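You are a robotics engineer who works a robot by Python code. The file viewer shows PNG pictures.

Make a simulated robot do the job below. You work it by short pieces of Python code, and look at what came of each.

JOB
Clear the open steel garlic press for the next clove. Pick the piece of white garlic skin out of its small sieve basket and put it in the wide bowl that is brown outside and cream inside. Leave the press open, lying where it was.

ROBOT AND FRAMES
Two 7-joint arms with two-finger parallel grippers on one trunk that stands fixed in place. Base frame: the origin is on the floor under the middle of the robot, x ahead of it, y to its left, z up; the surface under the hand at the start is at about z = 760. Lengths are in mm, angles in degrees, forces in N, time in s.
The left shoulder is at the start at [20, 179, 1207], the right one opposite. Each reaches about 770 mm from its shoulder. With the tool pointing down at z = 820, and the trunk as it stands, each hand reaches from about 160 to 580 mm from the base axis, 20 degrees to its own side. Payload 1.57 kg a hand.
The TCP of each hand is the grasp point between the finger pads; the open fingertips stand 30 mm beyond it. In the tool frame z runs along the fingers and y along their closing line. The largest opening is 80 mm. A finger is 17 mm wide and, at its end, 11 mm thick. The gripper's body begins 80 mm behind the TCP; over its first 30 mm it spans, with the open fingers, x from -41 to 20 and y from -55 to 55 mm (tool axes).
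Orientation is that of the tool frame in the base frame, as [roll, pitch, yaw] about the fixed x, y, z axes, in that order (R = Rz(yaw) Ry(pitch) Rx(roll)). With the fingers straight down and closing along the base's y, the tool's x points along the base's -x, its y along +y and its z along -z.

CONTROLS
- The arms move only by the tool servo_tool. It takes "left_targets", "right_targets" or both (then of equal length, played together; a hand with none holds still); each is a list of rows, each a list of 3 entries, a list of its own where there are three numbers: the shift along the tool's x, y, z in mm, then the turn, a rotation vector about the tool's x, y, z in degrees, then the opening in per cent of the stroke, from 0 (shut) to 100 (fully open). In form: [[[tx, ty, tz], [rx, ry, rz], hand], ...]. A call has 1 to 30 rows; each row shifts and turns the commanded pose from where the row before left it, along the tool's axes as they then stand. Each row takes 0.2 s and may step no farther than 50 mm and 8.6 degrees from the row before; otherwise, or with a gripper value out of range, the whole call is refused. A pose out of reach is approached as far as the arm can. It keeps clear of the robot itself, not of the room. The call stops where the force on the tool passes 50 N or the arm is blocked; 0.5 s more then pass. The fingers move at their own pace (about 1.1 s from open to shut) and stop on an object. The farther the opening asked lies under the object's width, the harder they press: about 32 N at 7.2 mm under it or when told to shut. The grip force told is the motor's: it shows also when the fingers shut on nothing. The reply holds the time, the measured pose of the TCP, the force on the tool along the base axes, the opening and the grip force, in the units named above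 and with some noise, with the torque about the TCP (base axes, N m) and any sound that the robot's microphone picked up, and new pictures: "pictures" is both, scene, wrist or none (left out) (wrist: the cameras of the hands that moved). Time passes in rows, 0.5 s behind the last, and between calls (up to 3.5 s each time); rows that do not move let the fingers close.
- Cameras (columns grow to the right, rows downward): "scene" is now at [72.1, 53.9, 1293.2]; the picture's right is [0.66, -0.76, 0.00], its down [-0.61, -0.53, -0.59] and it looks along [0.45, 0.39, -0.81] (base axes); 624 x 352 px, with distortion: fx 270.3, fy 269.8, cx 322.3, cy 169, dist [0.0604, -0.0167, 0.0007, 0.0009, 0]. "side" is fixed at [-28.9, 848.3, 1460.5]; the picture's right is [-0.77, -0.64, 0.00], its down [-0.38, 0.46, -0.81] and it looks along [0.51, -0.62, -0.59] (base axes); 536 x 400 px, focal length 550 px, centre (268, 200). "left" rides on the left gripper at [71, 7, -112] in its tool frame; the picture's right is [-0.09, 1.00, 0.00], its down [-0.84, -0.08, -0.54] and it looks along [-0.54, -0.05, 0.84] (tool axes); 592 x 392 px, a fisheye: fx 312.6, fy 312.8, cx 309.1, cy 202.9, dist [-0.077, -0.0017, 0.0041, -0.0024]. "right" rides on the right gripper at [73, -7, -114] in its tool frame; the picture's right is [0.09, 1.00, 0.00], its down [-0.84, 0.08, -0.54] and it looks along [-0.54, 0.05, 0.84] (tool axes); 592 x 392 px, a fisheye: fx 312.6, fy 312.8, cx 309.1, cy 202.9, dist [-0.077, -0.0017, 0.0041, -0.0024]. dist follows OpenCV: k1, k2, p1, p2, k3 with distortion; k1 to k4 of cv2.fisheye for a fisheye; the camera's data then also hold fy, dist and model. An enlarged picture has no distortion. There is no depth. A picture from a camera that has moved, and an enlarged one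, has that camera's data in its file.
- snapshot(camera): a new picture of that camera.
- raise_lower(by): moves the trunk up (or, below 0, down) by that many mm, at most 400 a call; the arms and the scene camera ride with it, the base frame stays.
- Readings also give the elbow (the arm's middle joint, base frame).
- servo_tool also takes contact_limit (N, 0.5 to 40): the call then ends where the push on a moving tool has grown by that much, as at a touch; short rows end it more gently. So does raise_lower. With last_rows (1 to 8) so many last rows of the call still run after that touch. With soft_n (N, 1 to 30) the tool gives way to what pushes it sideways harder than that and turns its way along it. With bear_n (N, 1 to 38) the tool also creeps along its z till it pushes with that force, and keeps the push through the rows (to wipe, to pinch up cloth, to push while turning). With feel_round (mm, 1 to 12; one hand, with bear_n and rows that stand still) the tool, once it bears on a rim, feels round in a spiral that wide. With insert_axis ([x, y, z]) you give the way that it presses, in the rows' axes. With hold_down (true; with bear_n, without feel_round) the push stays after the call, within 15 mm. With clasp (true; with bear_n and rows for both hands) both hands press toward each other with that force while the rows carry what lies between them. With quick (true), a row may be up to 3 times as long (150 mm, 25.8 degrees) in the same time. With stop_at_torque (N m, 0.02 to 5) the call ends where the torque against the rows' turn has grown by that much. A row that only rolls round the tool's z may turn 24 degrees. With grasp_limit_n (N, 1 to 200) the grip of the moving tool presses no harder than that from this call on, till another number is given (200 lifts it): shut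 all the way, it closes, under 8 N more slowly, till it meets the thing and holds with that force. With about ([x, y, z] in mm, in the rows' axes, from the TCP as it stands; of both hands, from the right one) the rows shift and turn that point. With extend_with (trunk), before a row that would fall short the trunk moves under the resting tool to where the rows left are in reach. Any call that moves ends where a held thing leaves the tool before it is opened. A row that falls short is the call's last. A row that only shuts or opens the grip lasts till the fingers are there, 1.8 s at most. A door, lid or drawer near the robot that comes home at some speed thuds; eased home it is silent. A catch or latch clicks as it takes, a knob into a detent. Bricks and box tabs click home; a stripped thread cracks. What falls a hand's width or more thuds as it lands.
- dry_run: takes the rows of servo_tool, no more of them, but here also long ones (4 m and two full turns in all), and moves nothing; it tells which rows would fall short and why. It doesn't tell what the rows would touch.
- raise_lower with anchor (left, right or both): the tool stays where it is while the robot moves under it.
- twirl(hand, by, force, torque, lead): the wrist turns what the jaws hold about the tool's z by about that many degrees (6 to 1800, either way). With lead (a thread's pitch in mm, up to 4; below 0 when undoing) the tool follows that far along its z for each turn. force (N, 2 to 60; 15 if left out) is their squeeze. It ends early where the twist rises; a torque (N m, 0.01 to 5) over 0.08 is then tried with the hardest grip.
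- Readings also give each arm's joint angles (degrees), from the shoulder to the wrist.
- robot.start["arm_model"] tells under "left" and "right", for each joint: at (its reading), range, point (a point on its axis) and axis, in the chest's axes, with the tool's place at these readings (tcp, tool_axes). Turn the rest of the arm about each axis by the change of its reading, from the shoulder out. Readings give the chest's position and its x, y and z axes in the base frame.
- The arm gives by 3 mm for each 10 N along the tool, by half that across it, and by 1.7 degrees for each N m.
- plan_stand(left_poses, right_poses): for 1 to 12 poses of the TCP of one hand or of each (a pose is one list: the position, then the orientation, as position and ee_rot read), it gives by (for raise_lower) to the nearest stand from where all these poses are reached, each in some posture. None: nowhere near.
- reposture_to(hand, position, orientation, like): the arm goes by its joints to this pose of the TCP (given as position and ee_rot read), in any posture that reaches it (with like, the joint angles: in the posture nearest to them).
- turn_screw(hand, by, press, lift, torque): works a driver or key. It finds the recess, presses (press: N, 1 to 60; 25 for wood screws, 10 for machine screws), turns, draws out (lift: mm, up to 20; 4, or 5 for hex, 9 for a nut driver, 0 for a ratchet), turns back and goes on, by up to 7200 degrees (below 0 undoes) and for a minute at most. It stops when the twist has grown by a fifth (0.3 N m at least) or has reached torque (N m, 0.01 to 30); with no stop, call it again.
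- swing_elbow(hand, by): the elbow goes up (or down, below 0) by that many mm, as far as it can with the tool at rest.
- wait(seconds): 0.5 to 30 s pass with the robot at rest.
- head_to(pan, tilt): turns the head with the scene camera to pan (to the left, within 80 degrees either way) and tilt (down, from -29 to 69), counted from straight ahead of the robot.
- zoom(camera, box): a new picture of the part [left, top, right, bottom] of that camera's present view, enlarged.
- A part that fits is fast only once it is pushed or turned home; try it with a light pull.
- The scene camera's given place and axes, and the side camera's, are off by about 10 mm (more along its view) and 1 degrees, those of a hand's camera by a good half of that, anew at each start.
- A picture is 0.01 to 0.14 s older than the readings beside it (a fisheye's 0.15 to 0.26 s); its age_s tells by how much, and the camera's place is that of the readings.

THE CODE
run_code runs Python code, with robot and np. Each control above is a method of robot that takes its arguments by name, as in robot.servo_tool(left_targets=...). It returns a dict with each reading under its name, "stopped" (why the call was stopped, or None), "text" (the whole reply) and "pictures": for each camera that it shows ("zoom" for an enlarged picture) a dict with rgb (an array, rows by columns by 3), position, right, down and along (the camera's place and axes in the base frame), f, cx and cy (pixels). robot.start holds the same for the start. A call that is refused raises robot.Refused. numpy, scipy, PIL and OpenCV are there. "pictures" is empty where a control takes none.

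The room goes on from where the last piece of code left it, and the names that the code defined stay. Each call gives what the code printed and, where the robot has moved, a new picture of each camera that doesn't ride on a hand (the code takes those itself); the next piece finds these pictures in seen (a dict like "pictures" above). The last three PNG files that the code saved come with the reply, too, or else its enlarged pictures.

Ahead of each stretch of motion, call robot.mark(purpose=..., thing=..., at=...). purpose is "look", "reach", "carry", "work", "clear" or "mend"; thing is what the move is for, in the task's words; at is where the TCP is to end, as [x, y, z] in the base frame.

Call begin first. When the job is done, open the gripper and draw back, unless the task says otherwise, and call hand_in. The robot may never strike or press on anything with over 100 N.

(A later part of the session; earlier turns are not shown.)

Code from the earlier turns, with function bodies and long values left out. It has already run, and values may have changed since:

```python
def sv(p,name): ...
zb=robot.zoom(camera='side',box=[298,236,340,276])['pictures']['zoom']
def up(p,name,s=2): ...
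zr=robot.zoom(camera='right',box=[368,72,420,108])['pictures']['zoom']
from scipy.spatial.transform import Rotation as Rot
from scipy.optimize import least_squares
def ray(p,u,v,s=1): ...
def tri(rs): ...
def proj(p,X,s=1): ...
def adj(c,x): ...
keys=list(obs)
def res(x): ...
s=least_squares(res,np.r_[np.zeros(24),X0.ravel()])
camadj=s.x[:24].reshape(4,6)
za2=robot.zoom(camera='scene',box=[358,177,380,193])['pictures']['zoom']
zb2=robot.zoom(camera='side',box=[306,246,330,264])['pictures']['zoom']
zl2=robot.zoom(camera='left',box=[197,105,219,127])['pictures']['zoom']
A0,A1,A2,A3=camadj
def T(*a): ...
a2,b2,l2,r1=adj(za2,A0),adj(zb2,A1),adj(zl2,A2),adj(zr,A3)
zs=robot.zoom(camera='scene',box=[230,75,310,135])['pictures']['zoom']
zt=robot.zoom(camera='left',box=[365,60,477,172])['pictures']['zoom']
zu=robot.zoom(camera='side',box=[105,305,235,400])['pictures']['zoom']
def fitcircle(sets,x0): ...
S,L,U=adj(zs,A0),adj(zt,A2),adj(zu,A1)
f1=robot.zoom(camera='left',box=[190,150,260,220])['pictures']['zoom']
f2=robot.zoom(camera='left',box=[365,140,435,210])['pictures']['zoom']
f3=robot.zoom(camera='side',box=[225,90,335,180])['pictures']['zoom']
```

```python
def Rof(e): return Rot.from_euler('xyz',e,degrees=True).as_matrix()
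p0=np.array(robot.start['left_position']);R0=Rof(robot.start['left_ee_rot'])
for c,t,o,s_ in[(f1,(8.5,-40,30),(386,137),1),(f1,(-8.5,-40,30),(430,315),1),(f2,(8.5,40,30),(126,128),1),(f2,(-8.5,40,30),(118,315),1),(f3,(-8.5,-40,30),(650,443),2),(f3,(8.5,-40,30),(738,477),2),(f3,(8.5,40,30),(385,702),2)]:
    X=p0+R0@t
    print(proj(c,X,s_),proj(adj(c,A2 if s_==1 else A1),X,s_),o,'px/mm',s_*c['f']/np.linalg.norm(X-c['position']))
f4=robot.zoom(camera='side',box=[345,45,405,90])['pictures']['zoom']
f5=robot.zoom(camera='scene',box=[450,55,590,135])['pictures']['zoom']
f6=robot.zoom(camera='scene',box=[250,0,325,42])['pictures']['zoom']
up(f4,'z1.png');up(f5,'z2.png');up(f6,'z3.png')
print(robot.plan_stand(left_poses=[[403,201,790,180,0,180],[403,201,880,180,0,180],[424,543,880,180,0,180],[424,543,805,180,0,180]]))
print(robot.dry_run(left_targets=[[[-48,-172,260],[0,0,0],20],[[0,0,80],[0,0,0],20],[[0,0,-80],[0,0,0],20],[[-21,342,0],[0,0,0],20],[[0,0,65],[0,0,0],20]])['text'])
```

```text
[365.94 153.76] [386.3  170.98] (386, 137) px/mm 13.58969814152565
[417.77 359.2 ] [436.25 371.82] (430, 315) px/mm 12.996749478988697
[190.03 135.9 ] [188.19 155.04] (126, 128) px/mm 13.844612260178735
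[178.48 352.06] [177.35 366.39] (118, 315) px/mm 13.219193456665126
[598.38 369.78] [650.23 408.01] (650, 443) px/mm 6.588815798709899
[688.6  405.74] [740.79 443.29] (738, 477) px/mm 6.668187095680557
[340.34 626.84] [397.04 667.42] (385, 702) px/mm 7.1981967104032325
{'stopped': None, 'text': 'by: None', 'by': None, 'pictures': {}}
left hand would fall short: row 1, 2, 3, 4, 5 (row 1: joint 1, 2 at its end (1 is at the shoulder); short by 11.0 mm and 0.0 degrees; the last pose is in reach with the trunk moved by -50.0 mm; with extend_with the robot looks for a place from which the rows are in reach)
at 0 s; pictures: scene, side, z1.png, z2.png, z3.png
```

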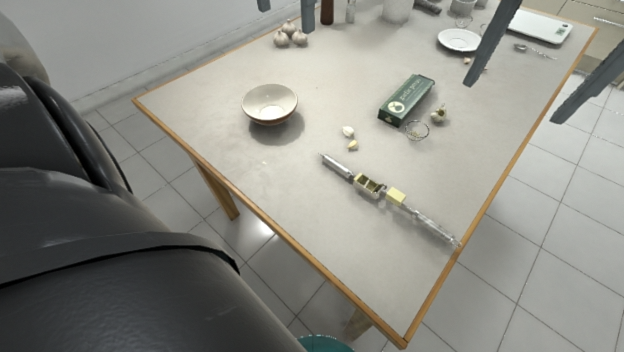

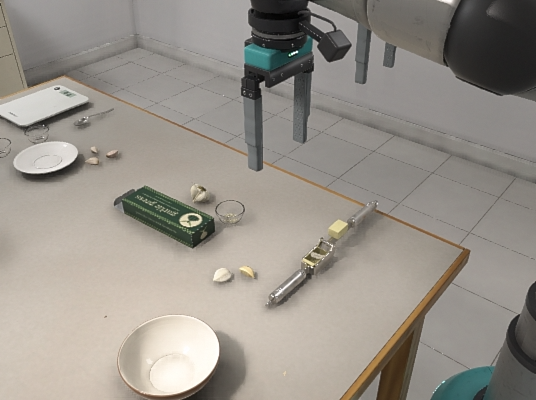

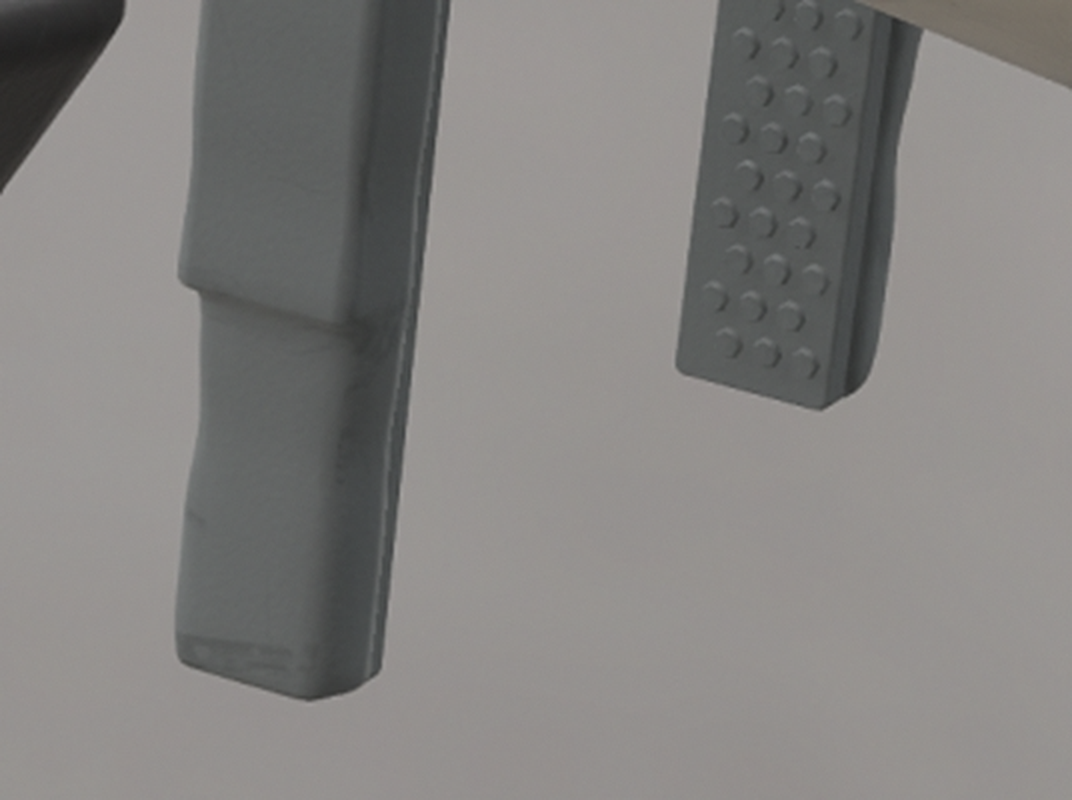

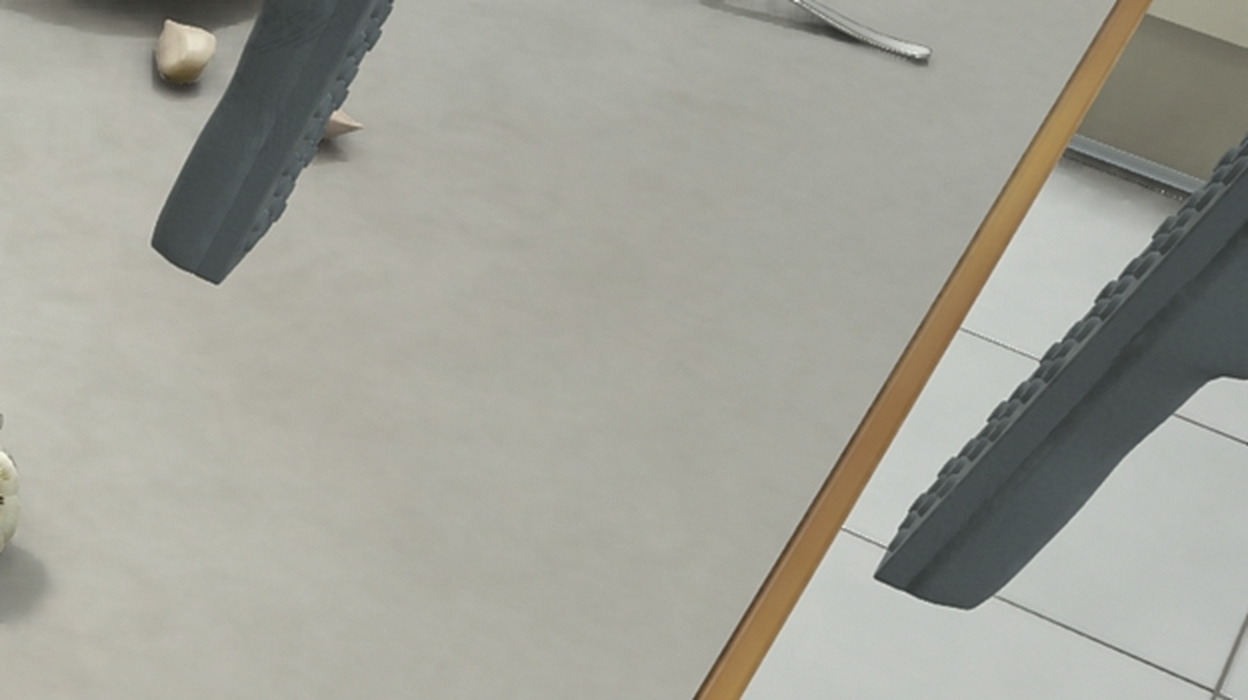

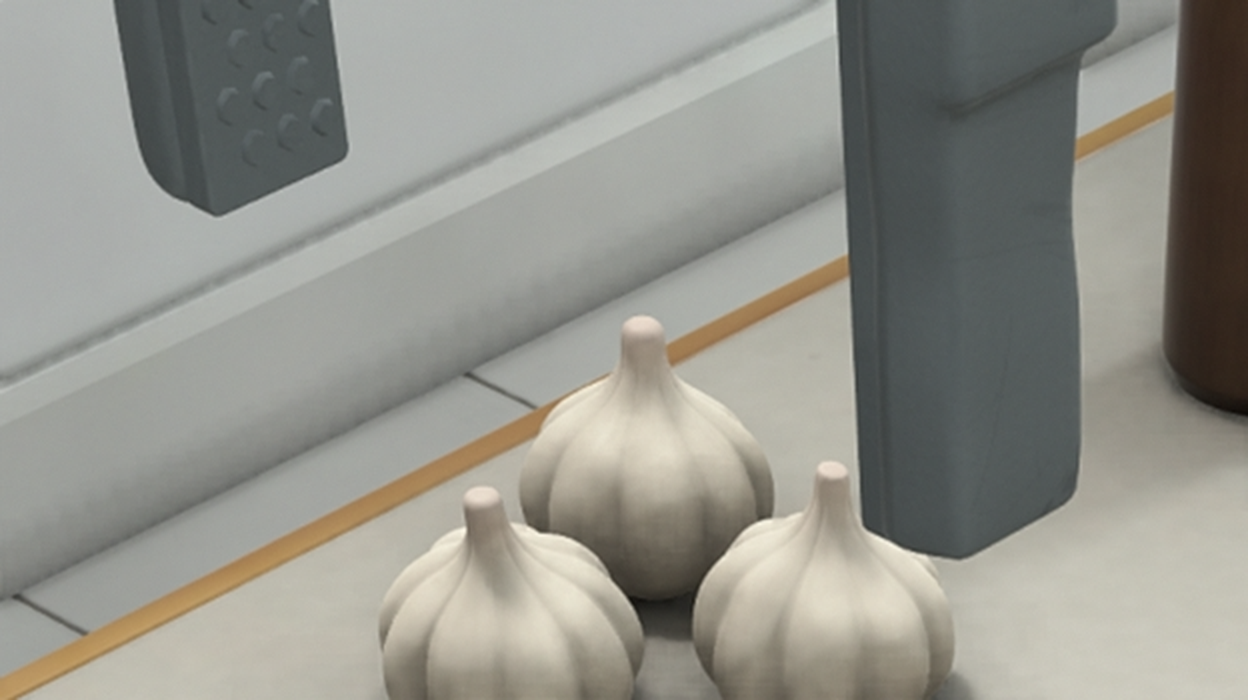

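```python
pr=np.array(robot.start['right_position']);Rr=Rof(robot.start['right_ee_rot'])
W=8.0
known=[(2,f1,p0+R0@(W,-40.3,30),(386,137),1),(2,f1,p0+R0@(-W,-40.3,30),(430,315),1),(2,f2,p0+R0@(W,40.3,30),(126,128),1),
(1,f3,p0+R0@(-W,-40.3,30),(650,443),2),(1,f3,p0+R0@(W,-40.3,30),(738,477),2),(1,f3,p0+R0@(W,40.3,30),(385,702),2),
(1,f4,pr+Rr@(-W,-40.1,30),(675,372),2),(1,f4,pr+Rr@(W,-40.1,30),(823,410),2),(1,f4,pr+Rr@(W,40.1,30),(381,670),2),
(0,f5,pr+Rr@(W,40.1,30),(218,285),2),(0,f5,pr+Rr@(W,-40.1,30),(874,577),2),
(0,f6,p0+R0@(W,40.3,30),(217,217),2),(0,f6,p0+R0@(-W,40.3,30),(349,157),2),(0,f6,p0+R0@(W,-40.3,30),(862,526),2)]
def res2(x):
    r=list(res(x))
    for i,c,X,o,s_ in known:
        cc=adj(c,x[6*i:6*i+6]);k=s_*c['f']/((X-c['position'])@c['along'])
        r+=list((proj(cc,X,s_)-o)/k/0.8)
    return np.array(r)
s2=least_squares(res2,s.x)
camadj=s2.x[:24].reshape(4,6);print(camadj);P=dict(zip(keys,s2.x[24:].reshape(-1,3)));print(P);print(s2.fun[-28:]*.8)
A0,A1,A2,A3=camadj
S,L,U=adj(zs,A0),adj(zt,A2),adj(zu,A1)
print(fitcircle([(S,[(143,170),(330,47),(473,140),(300,259),(200,82),(430,217)]),(L,[(305,133),(465,290),(220,533),(57,375),(150,190),(400,447)]),(U,[(295,47),(476,195),(235,385),(52,240),(130,106),(400,322)])],[380,500,800,60]))
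print(fitcircle([(S,[(250,228),(330,177),(397,218),(280,187)]),(L,[(243,229),(307,295),(200,401),(134,335),(280,365)]),(U,[(295,210),(184,300),(372,270),(215,238)])],[380,500,750,30]))
for pose in ([403,201,790,180,0,180],[403,201,880,180,0,180],[424,543,880,180,0,180],[424,543,805,180,0,180],[410,530,805,180,0,180],[424,543,805,165,0,180],[424,543,805,-165,0,180]):
    print(pose,Rof(pose[3:])[:,2],robot.plan_stand(left_poses=[pose])['by'])
```

```text
[[ 6.77  6.01  0.88 -0.31 -0.41  0.53]
 [-0.47  6.26  1.4  -0.43 -1.04  0.02]
 [-2.91  2.74 11.26 -0.34  0.16 -0.07]
 [-1.2   1.67  3.81  0.23  0.09  0.16]]
{'A': array([387.93, 226.17, 785.49]), 'B': array([412.75, 225.79, 785.75]), 'C': array([412.42, 183.2 , 784.93]), 'D': array([388.73, 183.13, 784.58]), 'tabA': array([387.92, 232.51, 785.55]), 'tabB': array([412.86, 232.5 , 785.49]), 'sNear': array([382.86, 199.07, 789.15]), 'sFar': array([412.01, 205.43, 789.15])}
[-0.22  0.01 -0.16  0.33  0.63 -0.1  -0.16  0.37 -0.65  0.18  0.56 -0.2
  0.11 -0.24 -0.17 -0.17  0.52  0.03  0.54  0.21 -0.27 -0.36  0.05  0.08
 -0.03  0.06 -0.42 -0.22]
(array([420.96, 543.39, 817.59,  73.8 ]), np.float64(2.2264101818445567))
(array([421.56, 543.91, 770.84,  34.48]), np.float64(2.0834673818907348))
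[403, 201, 790, 180, 0, 180] [ 0.  0. -1.] 0.0
[403, 201, 880, 180, 0, 180] [ 0.  0. -1.] 0.0
[424, 543, 880, 180, 0, 180] [ 0.  0. -1.] None
[424, 543, 805, 180, 0, 180] [ 0.  0. -1.] None
[410, 530, 805, 180, 0, 180] [ 0.  0. -1.] -200.0
[424, 543, 805, 165, 0, 180] [ 0.    0.26 -0.97] -200.0
[424, 543, 805, -165, 0, 180] [-0.   -0.26 -0.97] None
at 0 s; pictures: scene, side
```

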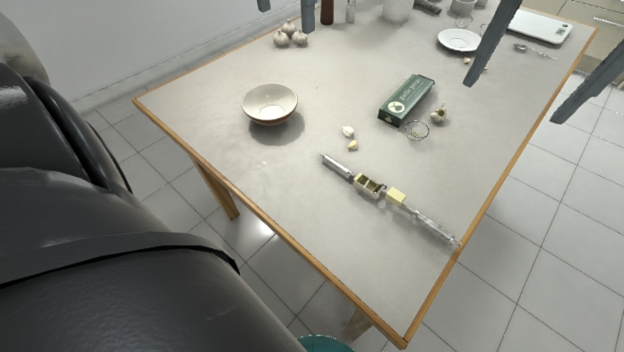

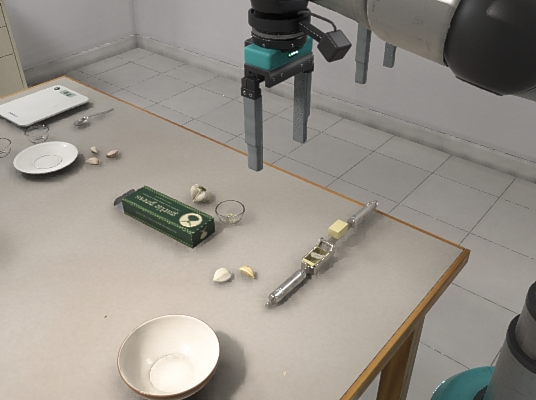

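```python
Rdown=Rof([180,0,180])
def rows_for(p,R,way):
    rows=[]
    for q,Q,g in way:
        q=np.array(q,float)
        rows.append([[float(v) for v in R.T@(q-p)],[float(v) for v in np.degrees(Rot.from_matrix(R.T@Q).as_rotvec())],float(g)])
        p,R=q,Q
    return rows
def lean(deg,az=42,yaw=0):
    u=np.array([np.cos(np.radians(az)),np.sin(np.radians(az)),0])
    ax=np.cross([0,0,-1],u)
    return Rot.from_rotvec(ax*np.radians(deg)).as_matrix()@Rot.from_euler('z',yaw,degrees=True).as_matrix()@Rdown
print(lean(20)[:,2])
for drop in (60,100,140,180):
  for ln,yaw in ((15,0),(22,0),(22,30),(30,0)):
    d=np.array([0,0,drop])
    way=[(np.array([400,204,900])+d,Rdown,20),(np.array([400,204,803])+d,Rdown,20),(np.array([400,204,880])+d,Rdown,20),(np.array([398,523,885])+d,lean(ln,42,yaw),20),(np.array([412,535,815])+d,lean(ln,42,yaw),20)]
    print(drop,ln,yaw,robot.dry_run(left_targets=rows_for(p0,R0,way))['text'])
```

```text
[ 0.25  0.23 -0.94]
60 15 0 left hand would fall short: row 2 (row 2: joint 1, 2 at its end (1 is at the shoulder); short by 14.0 mm and 0.0 degrees; another posture of the arm reaches the last pose; with extend_with the robot looks for a place from which the rows are in reach)
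60 22 0 left hand would fall short: row 2 (row 2: joint 1, 2 at its end (1 is at the shoulder); short by 14.0 mm and 0.0 degrees; another posture of the arm reaches the last pose; with extend_with the robot looks for a place from which the rows are in reach)
60 22 30 left hand would fall short: row 2 (row 2: joint 1, 2 at its end (1 is at the shoulder); short by 14.0 mm and 0.0 degrees; another posture of the arm reaches the last pose; with extend_with the robot looks for a place from which the rows are in reach)
60 30 0 left hand would fall short: row 2 (row 2: joint 1, 2 at its end (1 is at the shoulder); short by 14.0 mm and 0.0 degrees; another posture of the arm reaches the last pose; with extend_with the robot looks for a place from which the rows are in reach)
100 15 0 every row is in reach
100 22 0 every row is in reach
100 22 30 every row is in reach
100 30 0 every row is in reach
140 15 0 every row is in reach
140 22 0 every row is in reach
140 22 30 every row is in reach
140 30 0 every row is in reach
180 15 0 every row is in reach
180 22 0 every row is in reach
180 22 30 every row is in reach
180 30 0 every row is in reach
at 0 s; pictures: scene, side
```

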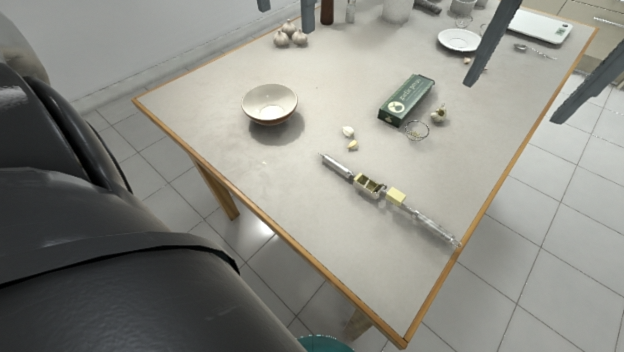

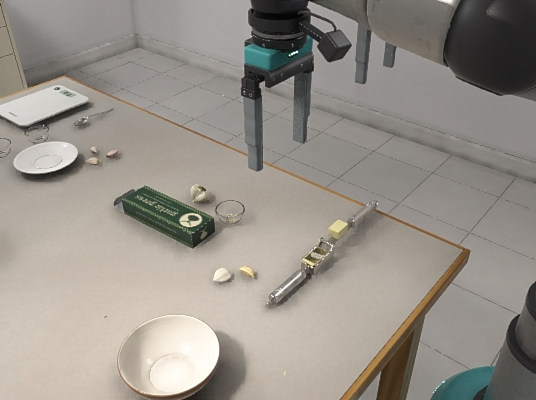

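```python
from scipy.spatial.transform import Slerp
robot.mark(purpose='reach',thing='piece of white garlic skin',at=[400.5,204.5,850])
r=robot.raise_lower(by=-130);print(r['text'])
st1=r
l1=robot.snapshot(camera='left')['pictures']['left']
u,v=proj(l1,[400.5,204.5,785]);print(u,v)
zl_b=robot.zoom(camera='left',box=[int(u-32),int(v-32),int(u+32),int(v+32)])['pictures']['zoom']
up(zl_b,'zl.png')
cp=np.array(r['left_position']);cR=Rof(r['left_ee_rot'])
def path(p,R,q,Q,g0,g1,n):
    sl=Slerp([0,1],Rot.from_matrix([R,Q]));w=[]
    for i in range(1,n+1):
        t=i/n;e=t*t*(3-2*t)
        w.append((p+(np.array(q)-p)*e,sl(e).as_matrix(),g0+(g1-g0)*min(1,t*1.3)))
    return w
way=path(cp,cR,[400.5,204.5,850],Rdown,100,17.5,10)
rows=rows_for(cp,cR,way)
d=robot.dry_run(left_targets=rows)['text'];print(d)
if 'every row' in d:
    r=robot.servo_tool(left_targets=rows,pictures='wrist');print(r['text']);cp,cR=way[-1][:2];st2=r
    up(r['pictures']['left'],'w.png')
```

```text
time: 2.1
left_position: [354.6, 373.3, 998.8]
left_ee_rot: [179.9, 0.2, -179.9]
left_force: [-0.6, -0.5, 0.0]
left_ft_torque: [0.01, 0.03, -0.01]
left_gripper_width: 80.1
left_grip_force: 0.0
left_joint angles: [-20.0, 116.0, 25.8, 98.4, 114.6, -89.9, 18.7]
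left_elbow: [89.5, 436.3, 1196.7]
right_position: [395.3, 64.4, 998.5]
right_ee_rot: [180.0, 0.1, -180.0]
right_force: [0.3, 0.7, -0.7]
right_ft_torque: [0.03, -0.01, -0.02]
right_gripper_width: 79.6
right_grip_force: 0.0
right_joint angles: [111.8, 6.6, -93.4, 79.7, -68.6, 93.0, -107.0]
right_elbow: [293.3, -182.8, 1185.3]
trunk travel left (down, up): [-130.0, 440.0]
chest position: [-0.8, 0.8, 1075.6]
chest axes: [[1.0, 0.0, 0.0001], [0.0, 1.0, 0.0001], [-0.0001, -0.0001, 1.0]]
head pan, tilt: [40.9, 53.8]
174.6108531044319 149.99929573658397
every row is in reach
time: 4.6
left_position: [399.2, 206.4, 849.6]
left_ee_rot: [179.7, 0.0, -179.9]
left_force: [-0.3, -0.6, 0.4]
left_ft_torque: [0.01, -0.01, 0.01]
left_gripper_width: 14.7
left_grip_force: 0.0
left_joint angles: [-52.5, 141.1, 33.8, 106.4, 113.3, -56.1, 45.9]
left_elbow: [222.8, 352.3, 1200.8]
right_position: [396.9, 65.2, 996.9]
right_ee_rot: [180.0, 0.0, -180.0]
right_force: [-0.1, 0.4, -1.0]
right_ft_torque: [-0.01, -0.06, -0.03]
right_gripper_width: 79.6
right_grip_force: 0.0
right_joint angles: [111.7, 6.6, -93.4, 79.8, -68.6, 93.0, -106.9]
right_elbow: [292.9, -184.9, 1181.8]
left joints allow a turn about the tool's z of: [220.0, -130.0]
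trunk travel left (down, up): [-130.0, 440.0]
chest position: [-0.7, 1.0, 1075.5]
chest axes: [[1.0, 0.0, 0.0001], [0.0, 1.0, -0.0001], [-0.0001, 0.0001, 1.0]]
head pan, tilt: [40.9, 53.8]
at 5 s; pictures: scene, side, zl.png, w.png
```

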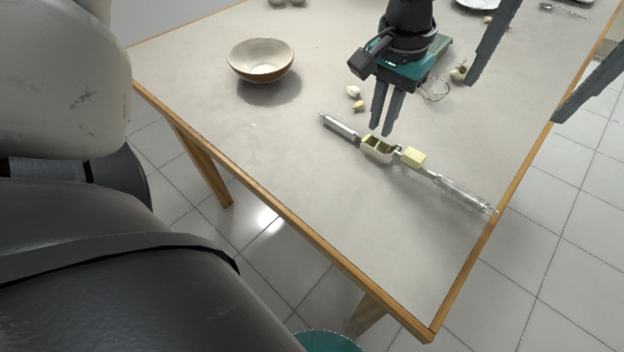

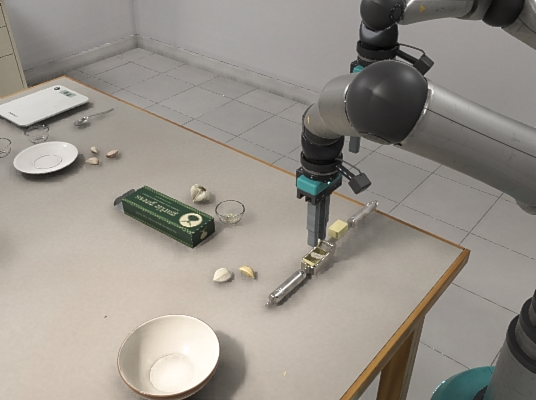

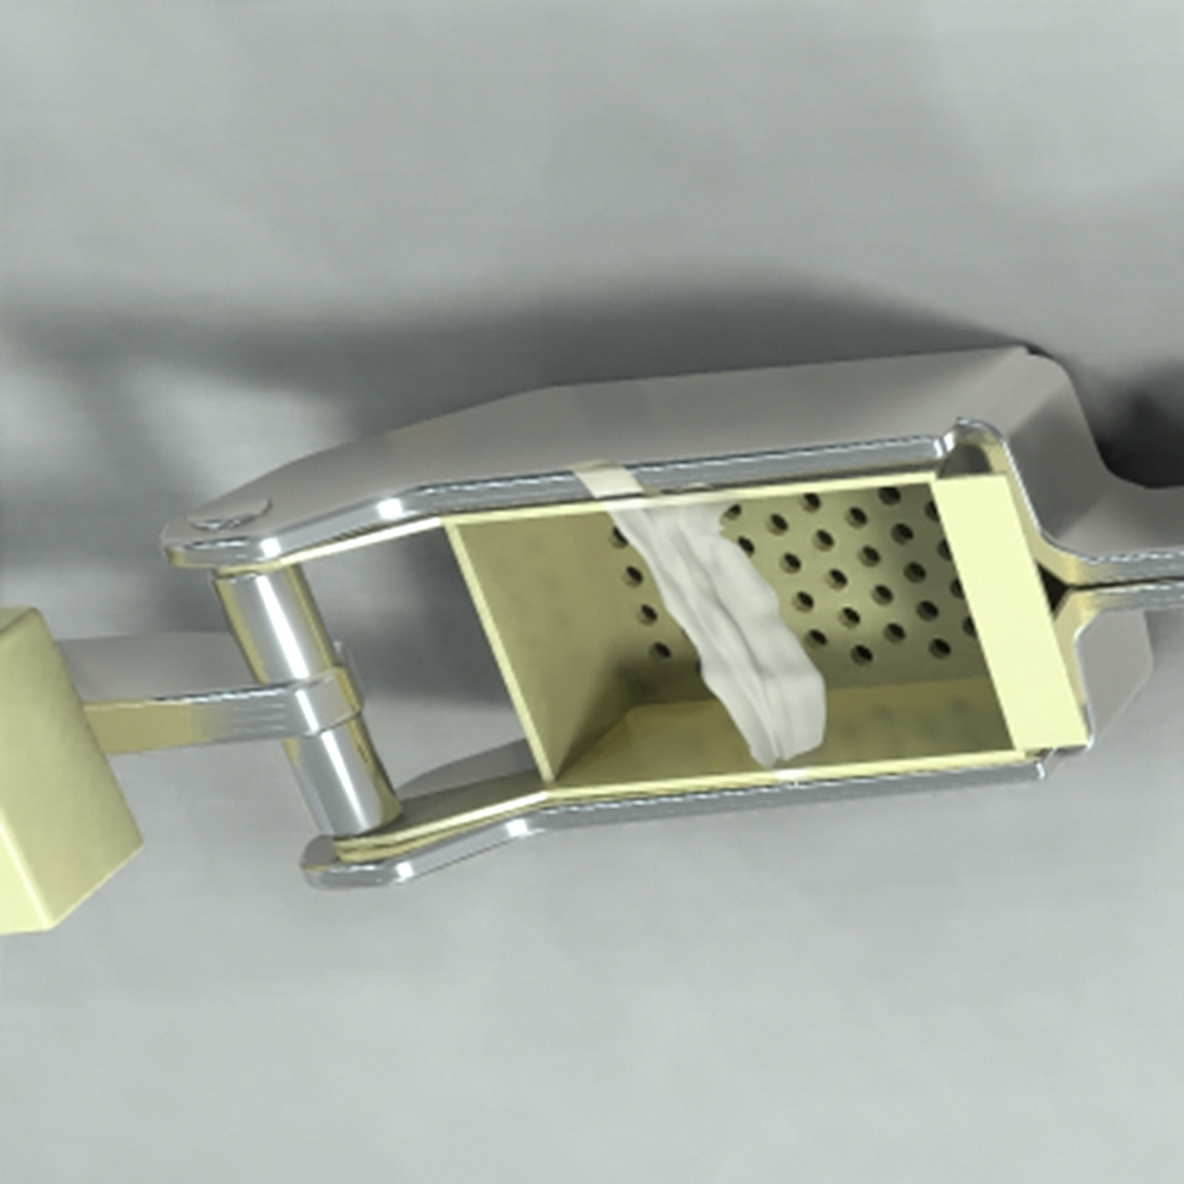

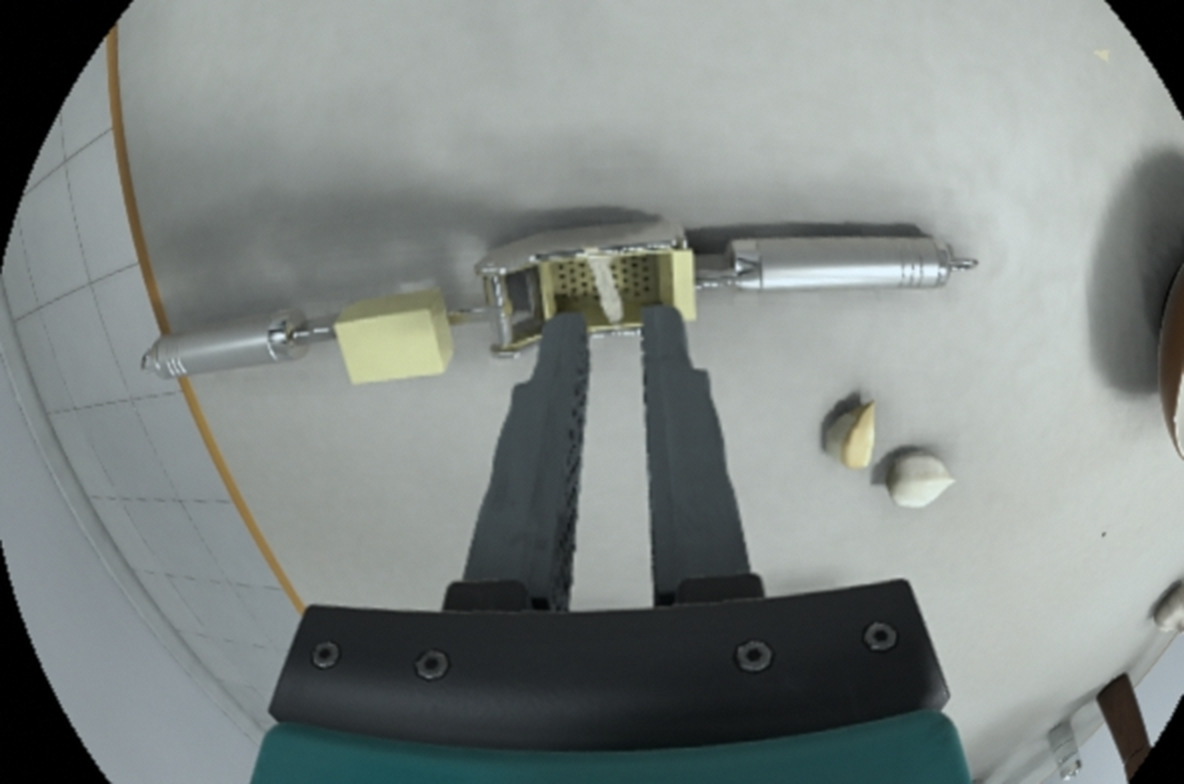

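```python
g1=robot.zoom(camera='left',box=[258,100,358,200])['pictures']['zoom']
g2=robot.zoom(camera='scene',box=[345,115,415,167])['pictures']['zoom']
g3=robot.zoom(camera='side',box=[290,225,345,275])['pictures']['zoom']
up(g1,'z1.png');up(g2,'z2.png');up(g3,'z3.png')
print(g1['position'],r['pictures']['left']['position'])
```

```text
[328.  210.4 962.3] [328.  210.4 962.3]
at 5 s; pictures: z1.png, z2.png, z3.png
```

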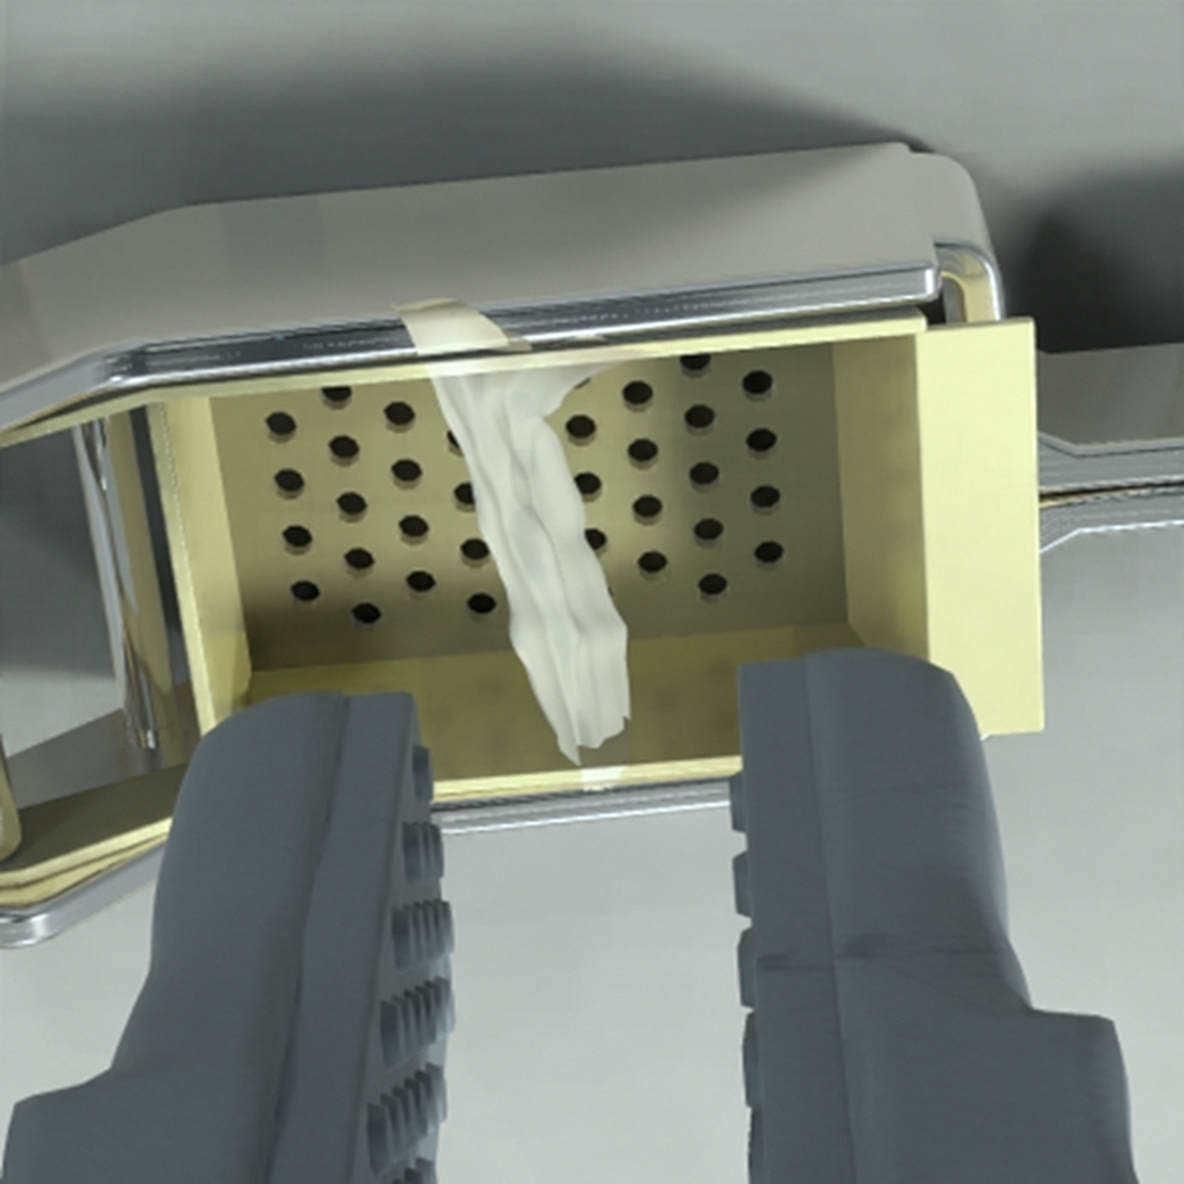

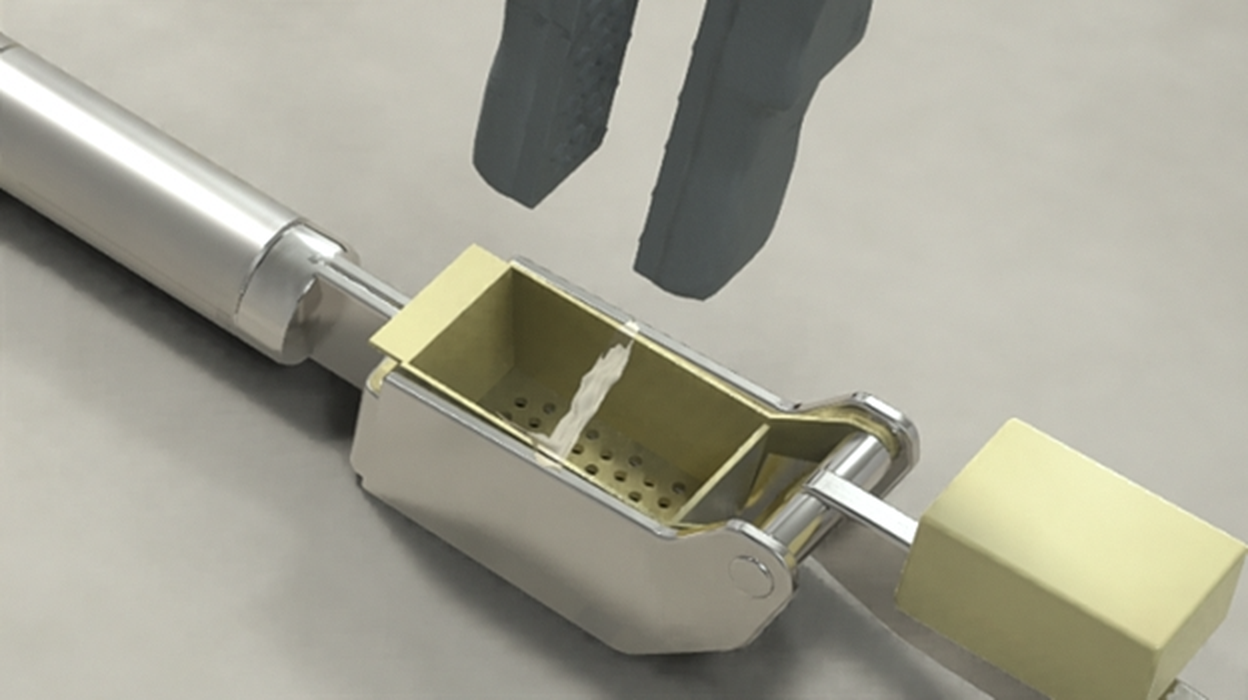

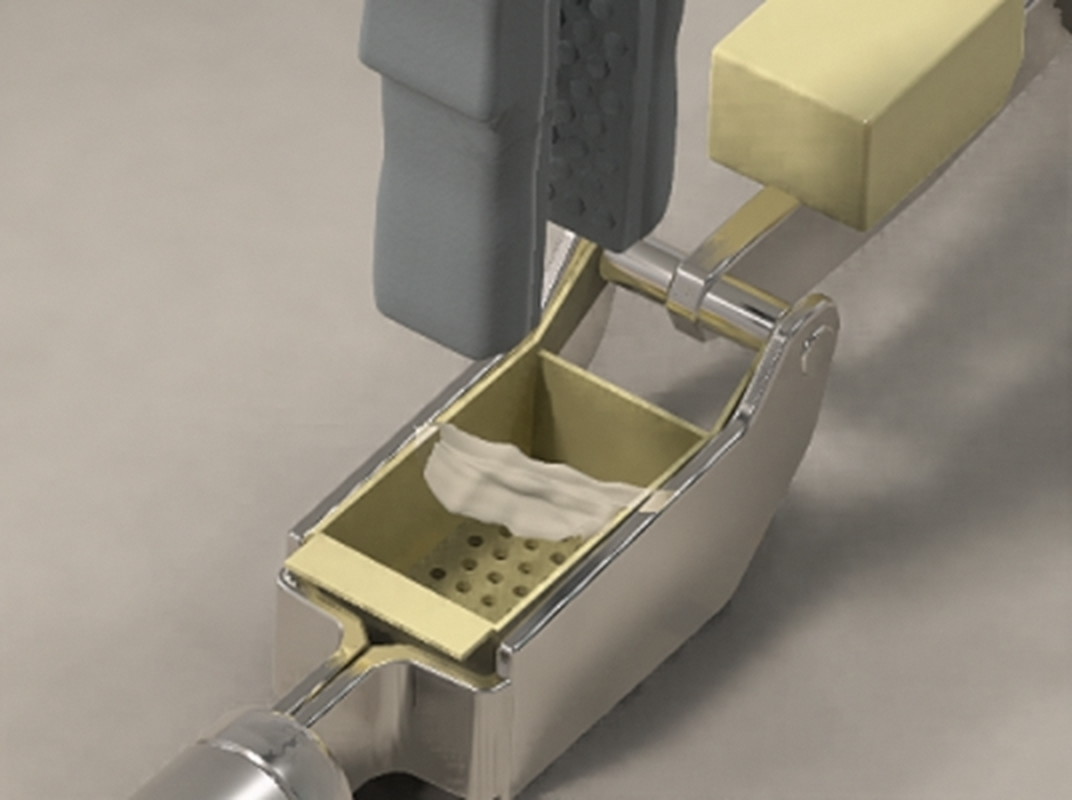

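```python
def refit(c,o,x0):
    def rr(x):
        cc=adj(c,x);out=list((x[:3]-x0[:3])/4)+list((x[3:]-x0[3:])/.4)
        for k,q in o.items():
            kk=2*c['f']/((P[k]-c['position'])@c['along'])
            out+=list((proj(cc,P[k],2)-q)/kk/.25)
        return np.array(out)
    s=least_squares(rr,x0);print(s.x,np.abs(s.fun[6:]).max()*.25);return adj(c,s.x)
G1=refit(g1,dict(A=(916,335),D=(165,403),tabA=(1033,318),tabB=(1044,729)),A2)
G2=refit(g2,dict(A=(409,362),B=(512,268),C=(766,425),D=(669,523),tabA=(370,341),tabB=(475,243)),A0)
G3=refit(g3,dict(A=(496,625),B=(324,534),C=(540,352),D=(707,437),tabA=(463,657),tabB=(286,566)),A1)
print('+y',T((G1,741,665),(G2,531,209),(G3,538,328)))
print('-y',T((G1,413,694),(G2,634,269),(G3,622,253)))
def atz(c,u,v,z):
    o,d=ray(c,u,v,2);return o+d*(z-o[2])/d[2]
zf=T((G1,741,665),(G2,531,209),(G3,538,328))[0][2]
print('far corner',atz(G2,601,146,zf),atz(G2,531,209,zf))
print('outer',atz(G1,975,720,zf+4),atz(G1,190,765,zf+4))
print('bump',T((G1,511,635),(G2,583,378),(G3,512,445)))
print('fartop',T((G1,578,764),(G2,622,345),(G3,446,424)))
print('lowfar',T((G1,626,632),(G2,621,378),(G3,450,513)))
print('lowmid',T((G1,583,510),(G3,517,534)))
print('floorB',T((G1,848,622),(G2,514,365)))
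print('near top',atz(G1,432,378,789),atz(G1,475,480,789))
```

```text
[-4.5   4.71 14.74 -0.36  0.19  0.07] 0.23038296219902463
[ 6.7   7.39 -0.49 -0.33 -0.53  0.51] 0.23884610214853605
[-0.55  4.16  0.52 -0.32 -1.14  0.01] 0.2629621764751128
+y (array([391.88, 214.9 , 820.43]), [0.0, 0.0, 0.0])
-y (array([391.72, 198.78, 820.87]), [0.2, 0.1, 0.1])
far corner [407.67 214.75 820.43] [391.91 214.94 820.43]
outer [393.95 225.74 824.43] [392.94 188.19 824.43]
bump (array([401.11, 203.58, 789.64]), [2.1, 2.6, 1.0])
fartop (array([410.34, 204.82, 788.41]), [0.9, 1.6, 0.8])
lowfar (array([408.96, 206.4 , 778.39]), [2.1, 2.7, 0.8])
lowmid (array([399.01, 206.14, 779.63]), [0.0, 0.0])
floorB (array([412.18, 221.88, 768.41]), [0.1, 0.1])
near top [386.99 198.95 789.  ] [393.08 200.67 789.  ]
at 5 s; pictures: none, as the robot has not moved
```

```python
print('notch',T((G1,545,418),(adj(zr,A3),625,517),(G2,548,437)))
def go(q,Q,g0,g1,n,**kw):
    global cp,cR
    way=path(cp,cR,q,Q,g0,g1,n)
    r=robot.servo_tool(left_targets=rows_for(cp,cR,way),**kw)
    cp,cR=way[-1][:2]
    print({k:r[k] for k in('stopped','time','left_position','left_ee_rot','left_force','left_gripper_width','left_grip_force','left_joint angles')})
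    return r
robot.mark(purpose='reach',thing='piece of white garlic skin',at=[400,203.6,808])
r=go(cp+[0.6,-2.6,-30],Rdown,17.5,17.5,5)
def look3():
    global h1,h2,h3
    h1=robot.zoom(camera='left',box=[258,110,358,210])['pictures']['zoom']
    h2=robot.zoom(camera='scene',box=[345,115,415,167])['pictures']['zoom']
    h3=robot.zoom(camera='side',box=[290,225,345,275])['pictures']['zoom']
    up(h1,'z1.png');up(h2,'z2.png');up(h3,'z3.png')
look3()
```

```text
notch (array([392.21, 204.6 , 782.54]), [0.1, 0.3, 0.3])
{'stopped': None, 'time': 6.1, 'left_position': [400.6, 203.0, 819.9], 'left_ee_rot': [179.7, 0.0, -179.9], 'left_force': [-0.2, -0.4, 0.1], 'left_gripper_width': 14.7, 'left_grip_force': 0.2, 'left_joint angles': [-56.9, 142.6, 32.9, 105.4, 110.8, -51.9, 47.5]}
at 6 s; pictures: scene, side, z1.png, z2.png, z3.png
```

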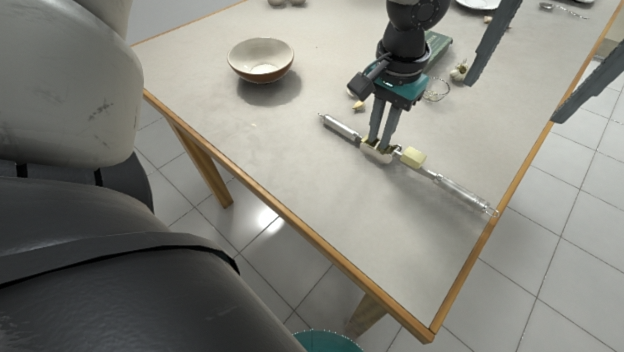

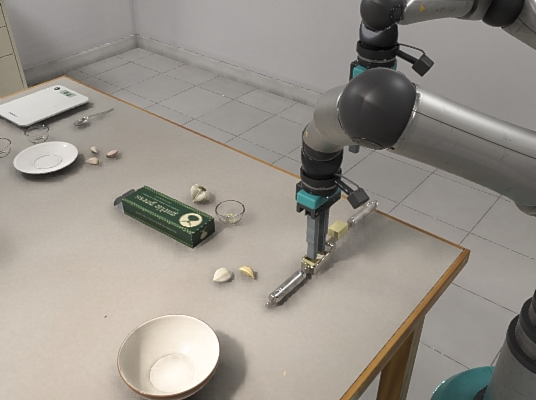

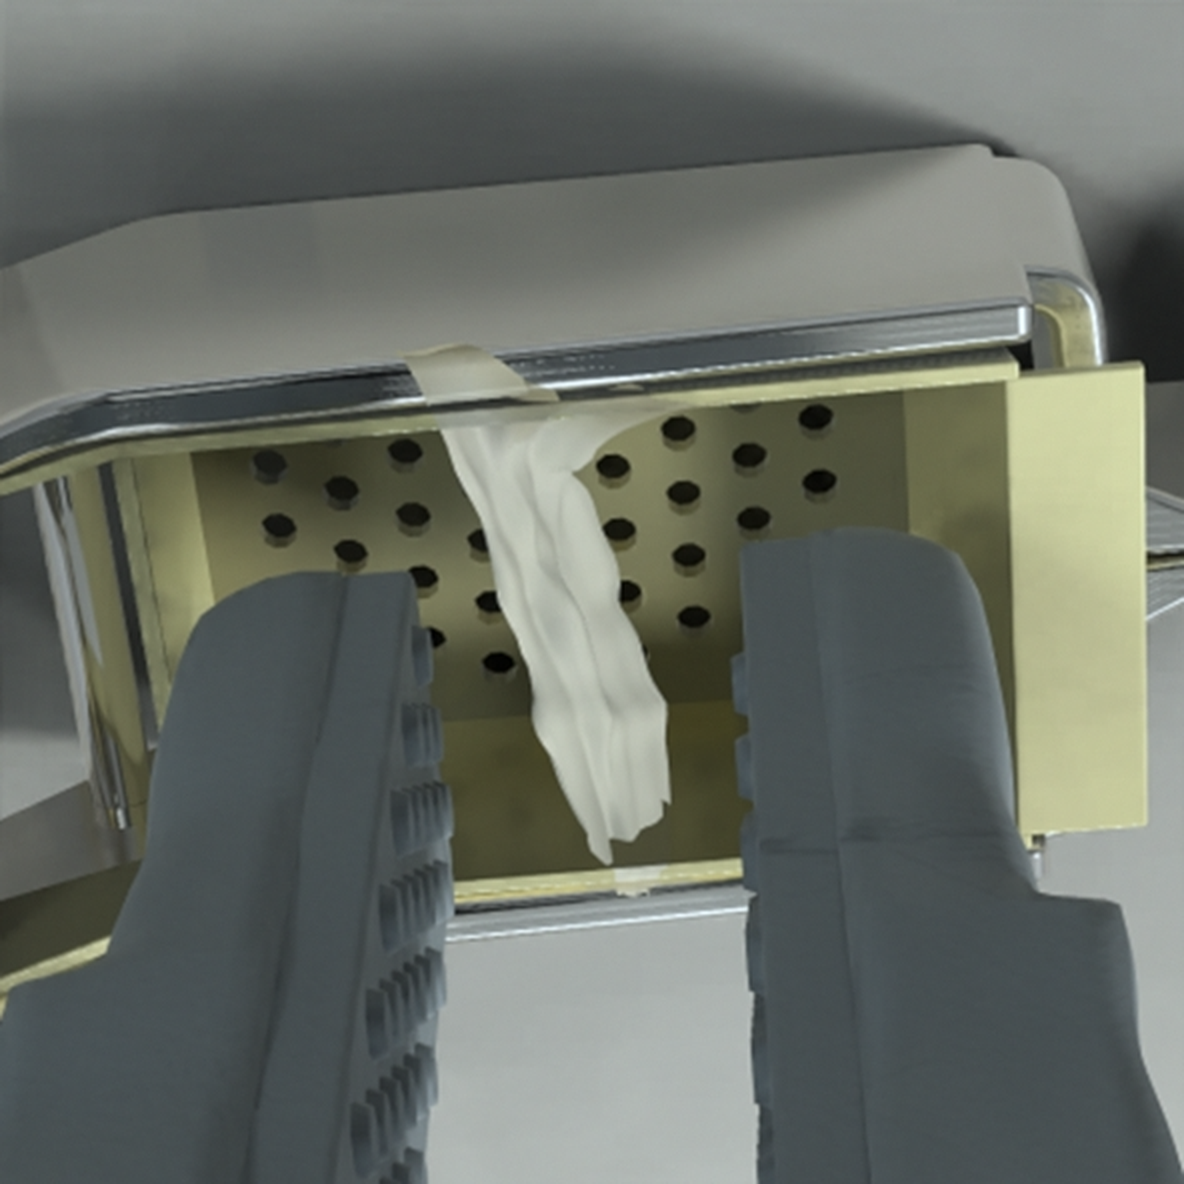

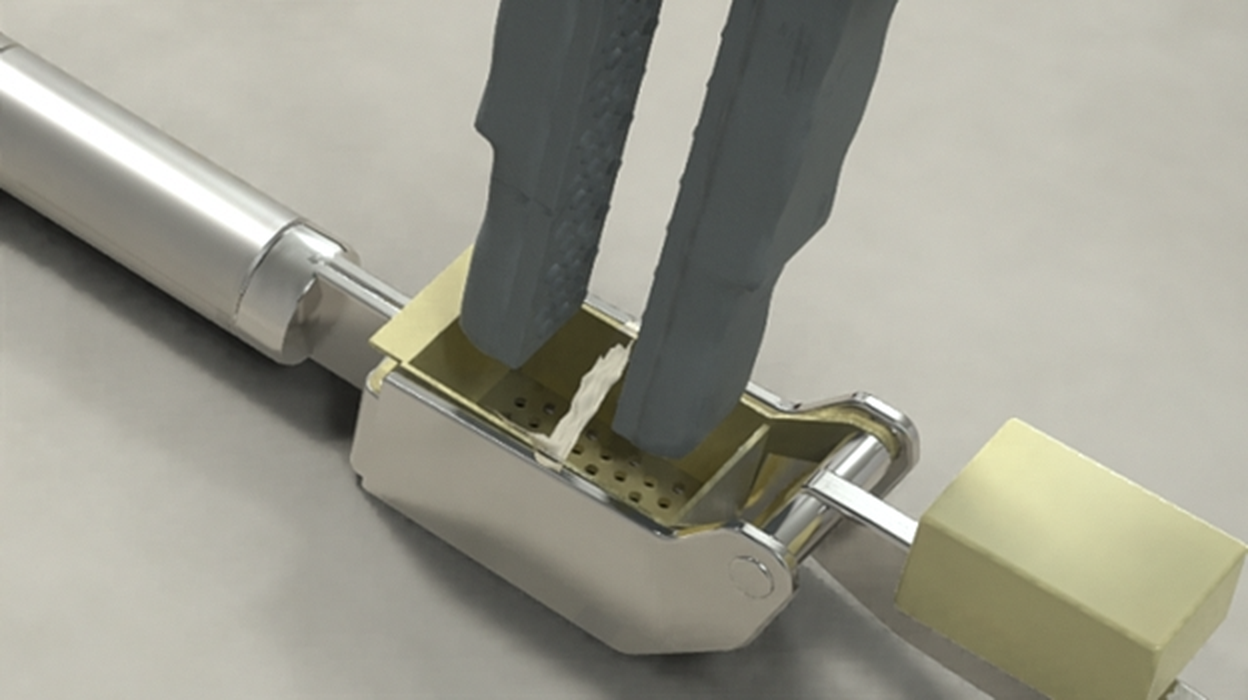

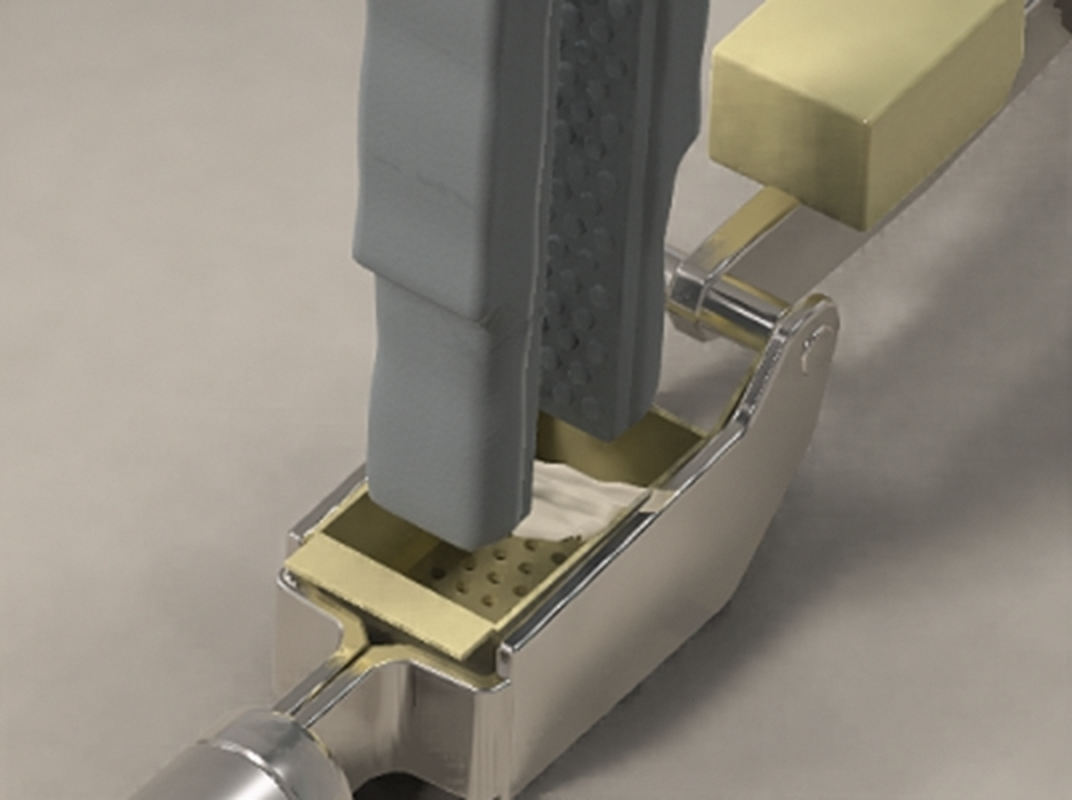

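```python
H1=refit(h1,dict(A=(1005,381),D=(133,460),tabA=(1144,364),tabB=(1147,823)),A2)
H2=refit(h2,dict(A=(409,362),C=(766,425),D=(669,523),tabA=(370,341)),A0)
print('+y',T((H1,741,545),(H2,516,370),(G3,529,513)))
print('-y',T((H1,413,573),(H2,612,431),(G3,610,442)))
print('outer',atz(H1,975,600,795),atz(H1,190,645,795))
```

```text
[-4.29  5.9  16.44 -0.29  0.14 -0.02] 0.20798384500400208
[ 6.94  6.66 -0.15 -0.31 -0.5   0.63] 0.2113614393192968
+y (array([393.32, 212.5 , 790.15]), [0.2, 0.2, 0.2])
-y (array([393.28, 196.5 , 790.  ]), [0.3, 0.4, 0.3])
outer [395.04 223.43 795.  ] [394.02 186.31 795.  ]
at 6 s; pictures: none, as the robot has not moved
```

```python
robot.mark(purpose='reach',thing='piece of white garlic skin',at=[400.5,202.8,808.7])
r=go(cp+[-0.2,-0.3,-11.2],Rdown,17.5,17.5,4,contact_limit=3)
if r['stopped'] is None:
    r=go(cp,Rdown,0,0,1,grasp_limit_n=12)
    print(r['text'])
look3()
```

```text
{'stopped': None, 'time': 7.2, 'left_position': [401.0, 202.1, 808.7], 'left_ee_rot': [179.7, 0.0, -179.9], 'left_force': [-0.1, 0.6, 0.1], 'left_gripper_width': 14.7, 'left_grip_force': 0.0, 'left_joint angles': [-58.4, 143.1, 32.5, 105.3, 109.7, -50.4, 48.3]}
{'stopped': None, 'time': 8.6, 'left_position': [401.3, 202.3, 808.9], 'left_ee_rot': [179.9, -0.4, -179.9], 'left_force': [-0.4, 0.4, 0.7], 'left_gripper_width': 4.9, 'left_grip_force': 13.7, 'left_joint angles': [-58.5, 142.9, 32.7, 104.9, 110.2, -50.7, 47.7]}
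time: 8.6
left_position: [401.3, 202.3, 808.9]
left_ee_rot: [179.9, -0.4, -179.9]
left_force: [-0.4, 0.4, 0.7]
left_mean force: [-0.1, 0.02, 0.11]
left_ft_torque: [0.0, -0.01, -0.04]
left_gripper_width: 4.9
left_grip_force: 13.7
left_joint angles: [-58.5, 142.9, 32.7, 104.9, 110.2, -50.7, 47.7]
left_elbow: [237.8, 345.2, 1183.0]
right_position: [397.0, 65.2, 996.8]
right_ee_rot: [180.0, 0.0, -180.0]
right_force: [-0.3, -0.1, -0.3]
right_mean force: [-0.07, 0.01, 0.1]
right_ft_torque: [0.01, -0.02, -0.02]
right_gripper_width: 79.6
right_grip_force: 0.0
right_joint angles: [111.7, 6.6, -93.4, 79.8, -68.6, 93.0, -106.9]
right_elbow: [292.9, -184.9, 1181.8]
left joints allow a turn about the tool's z of: [220.0, -120.0]
trunk travel left (down, up): [-130.0, 440.0]
chest position: [-0.7, 0.9, 1075.5]
chest axes: [[1.0, 0.0, 0.0], [0.0, 1.0, 0.0], [0.0, 0.0, 1.0]]
head pan, tilt: [40.9, 53.8]
at 9 s; pictures: scene, side, z1.png, z2.png, z3.png
```

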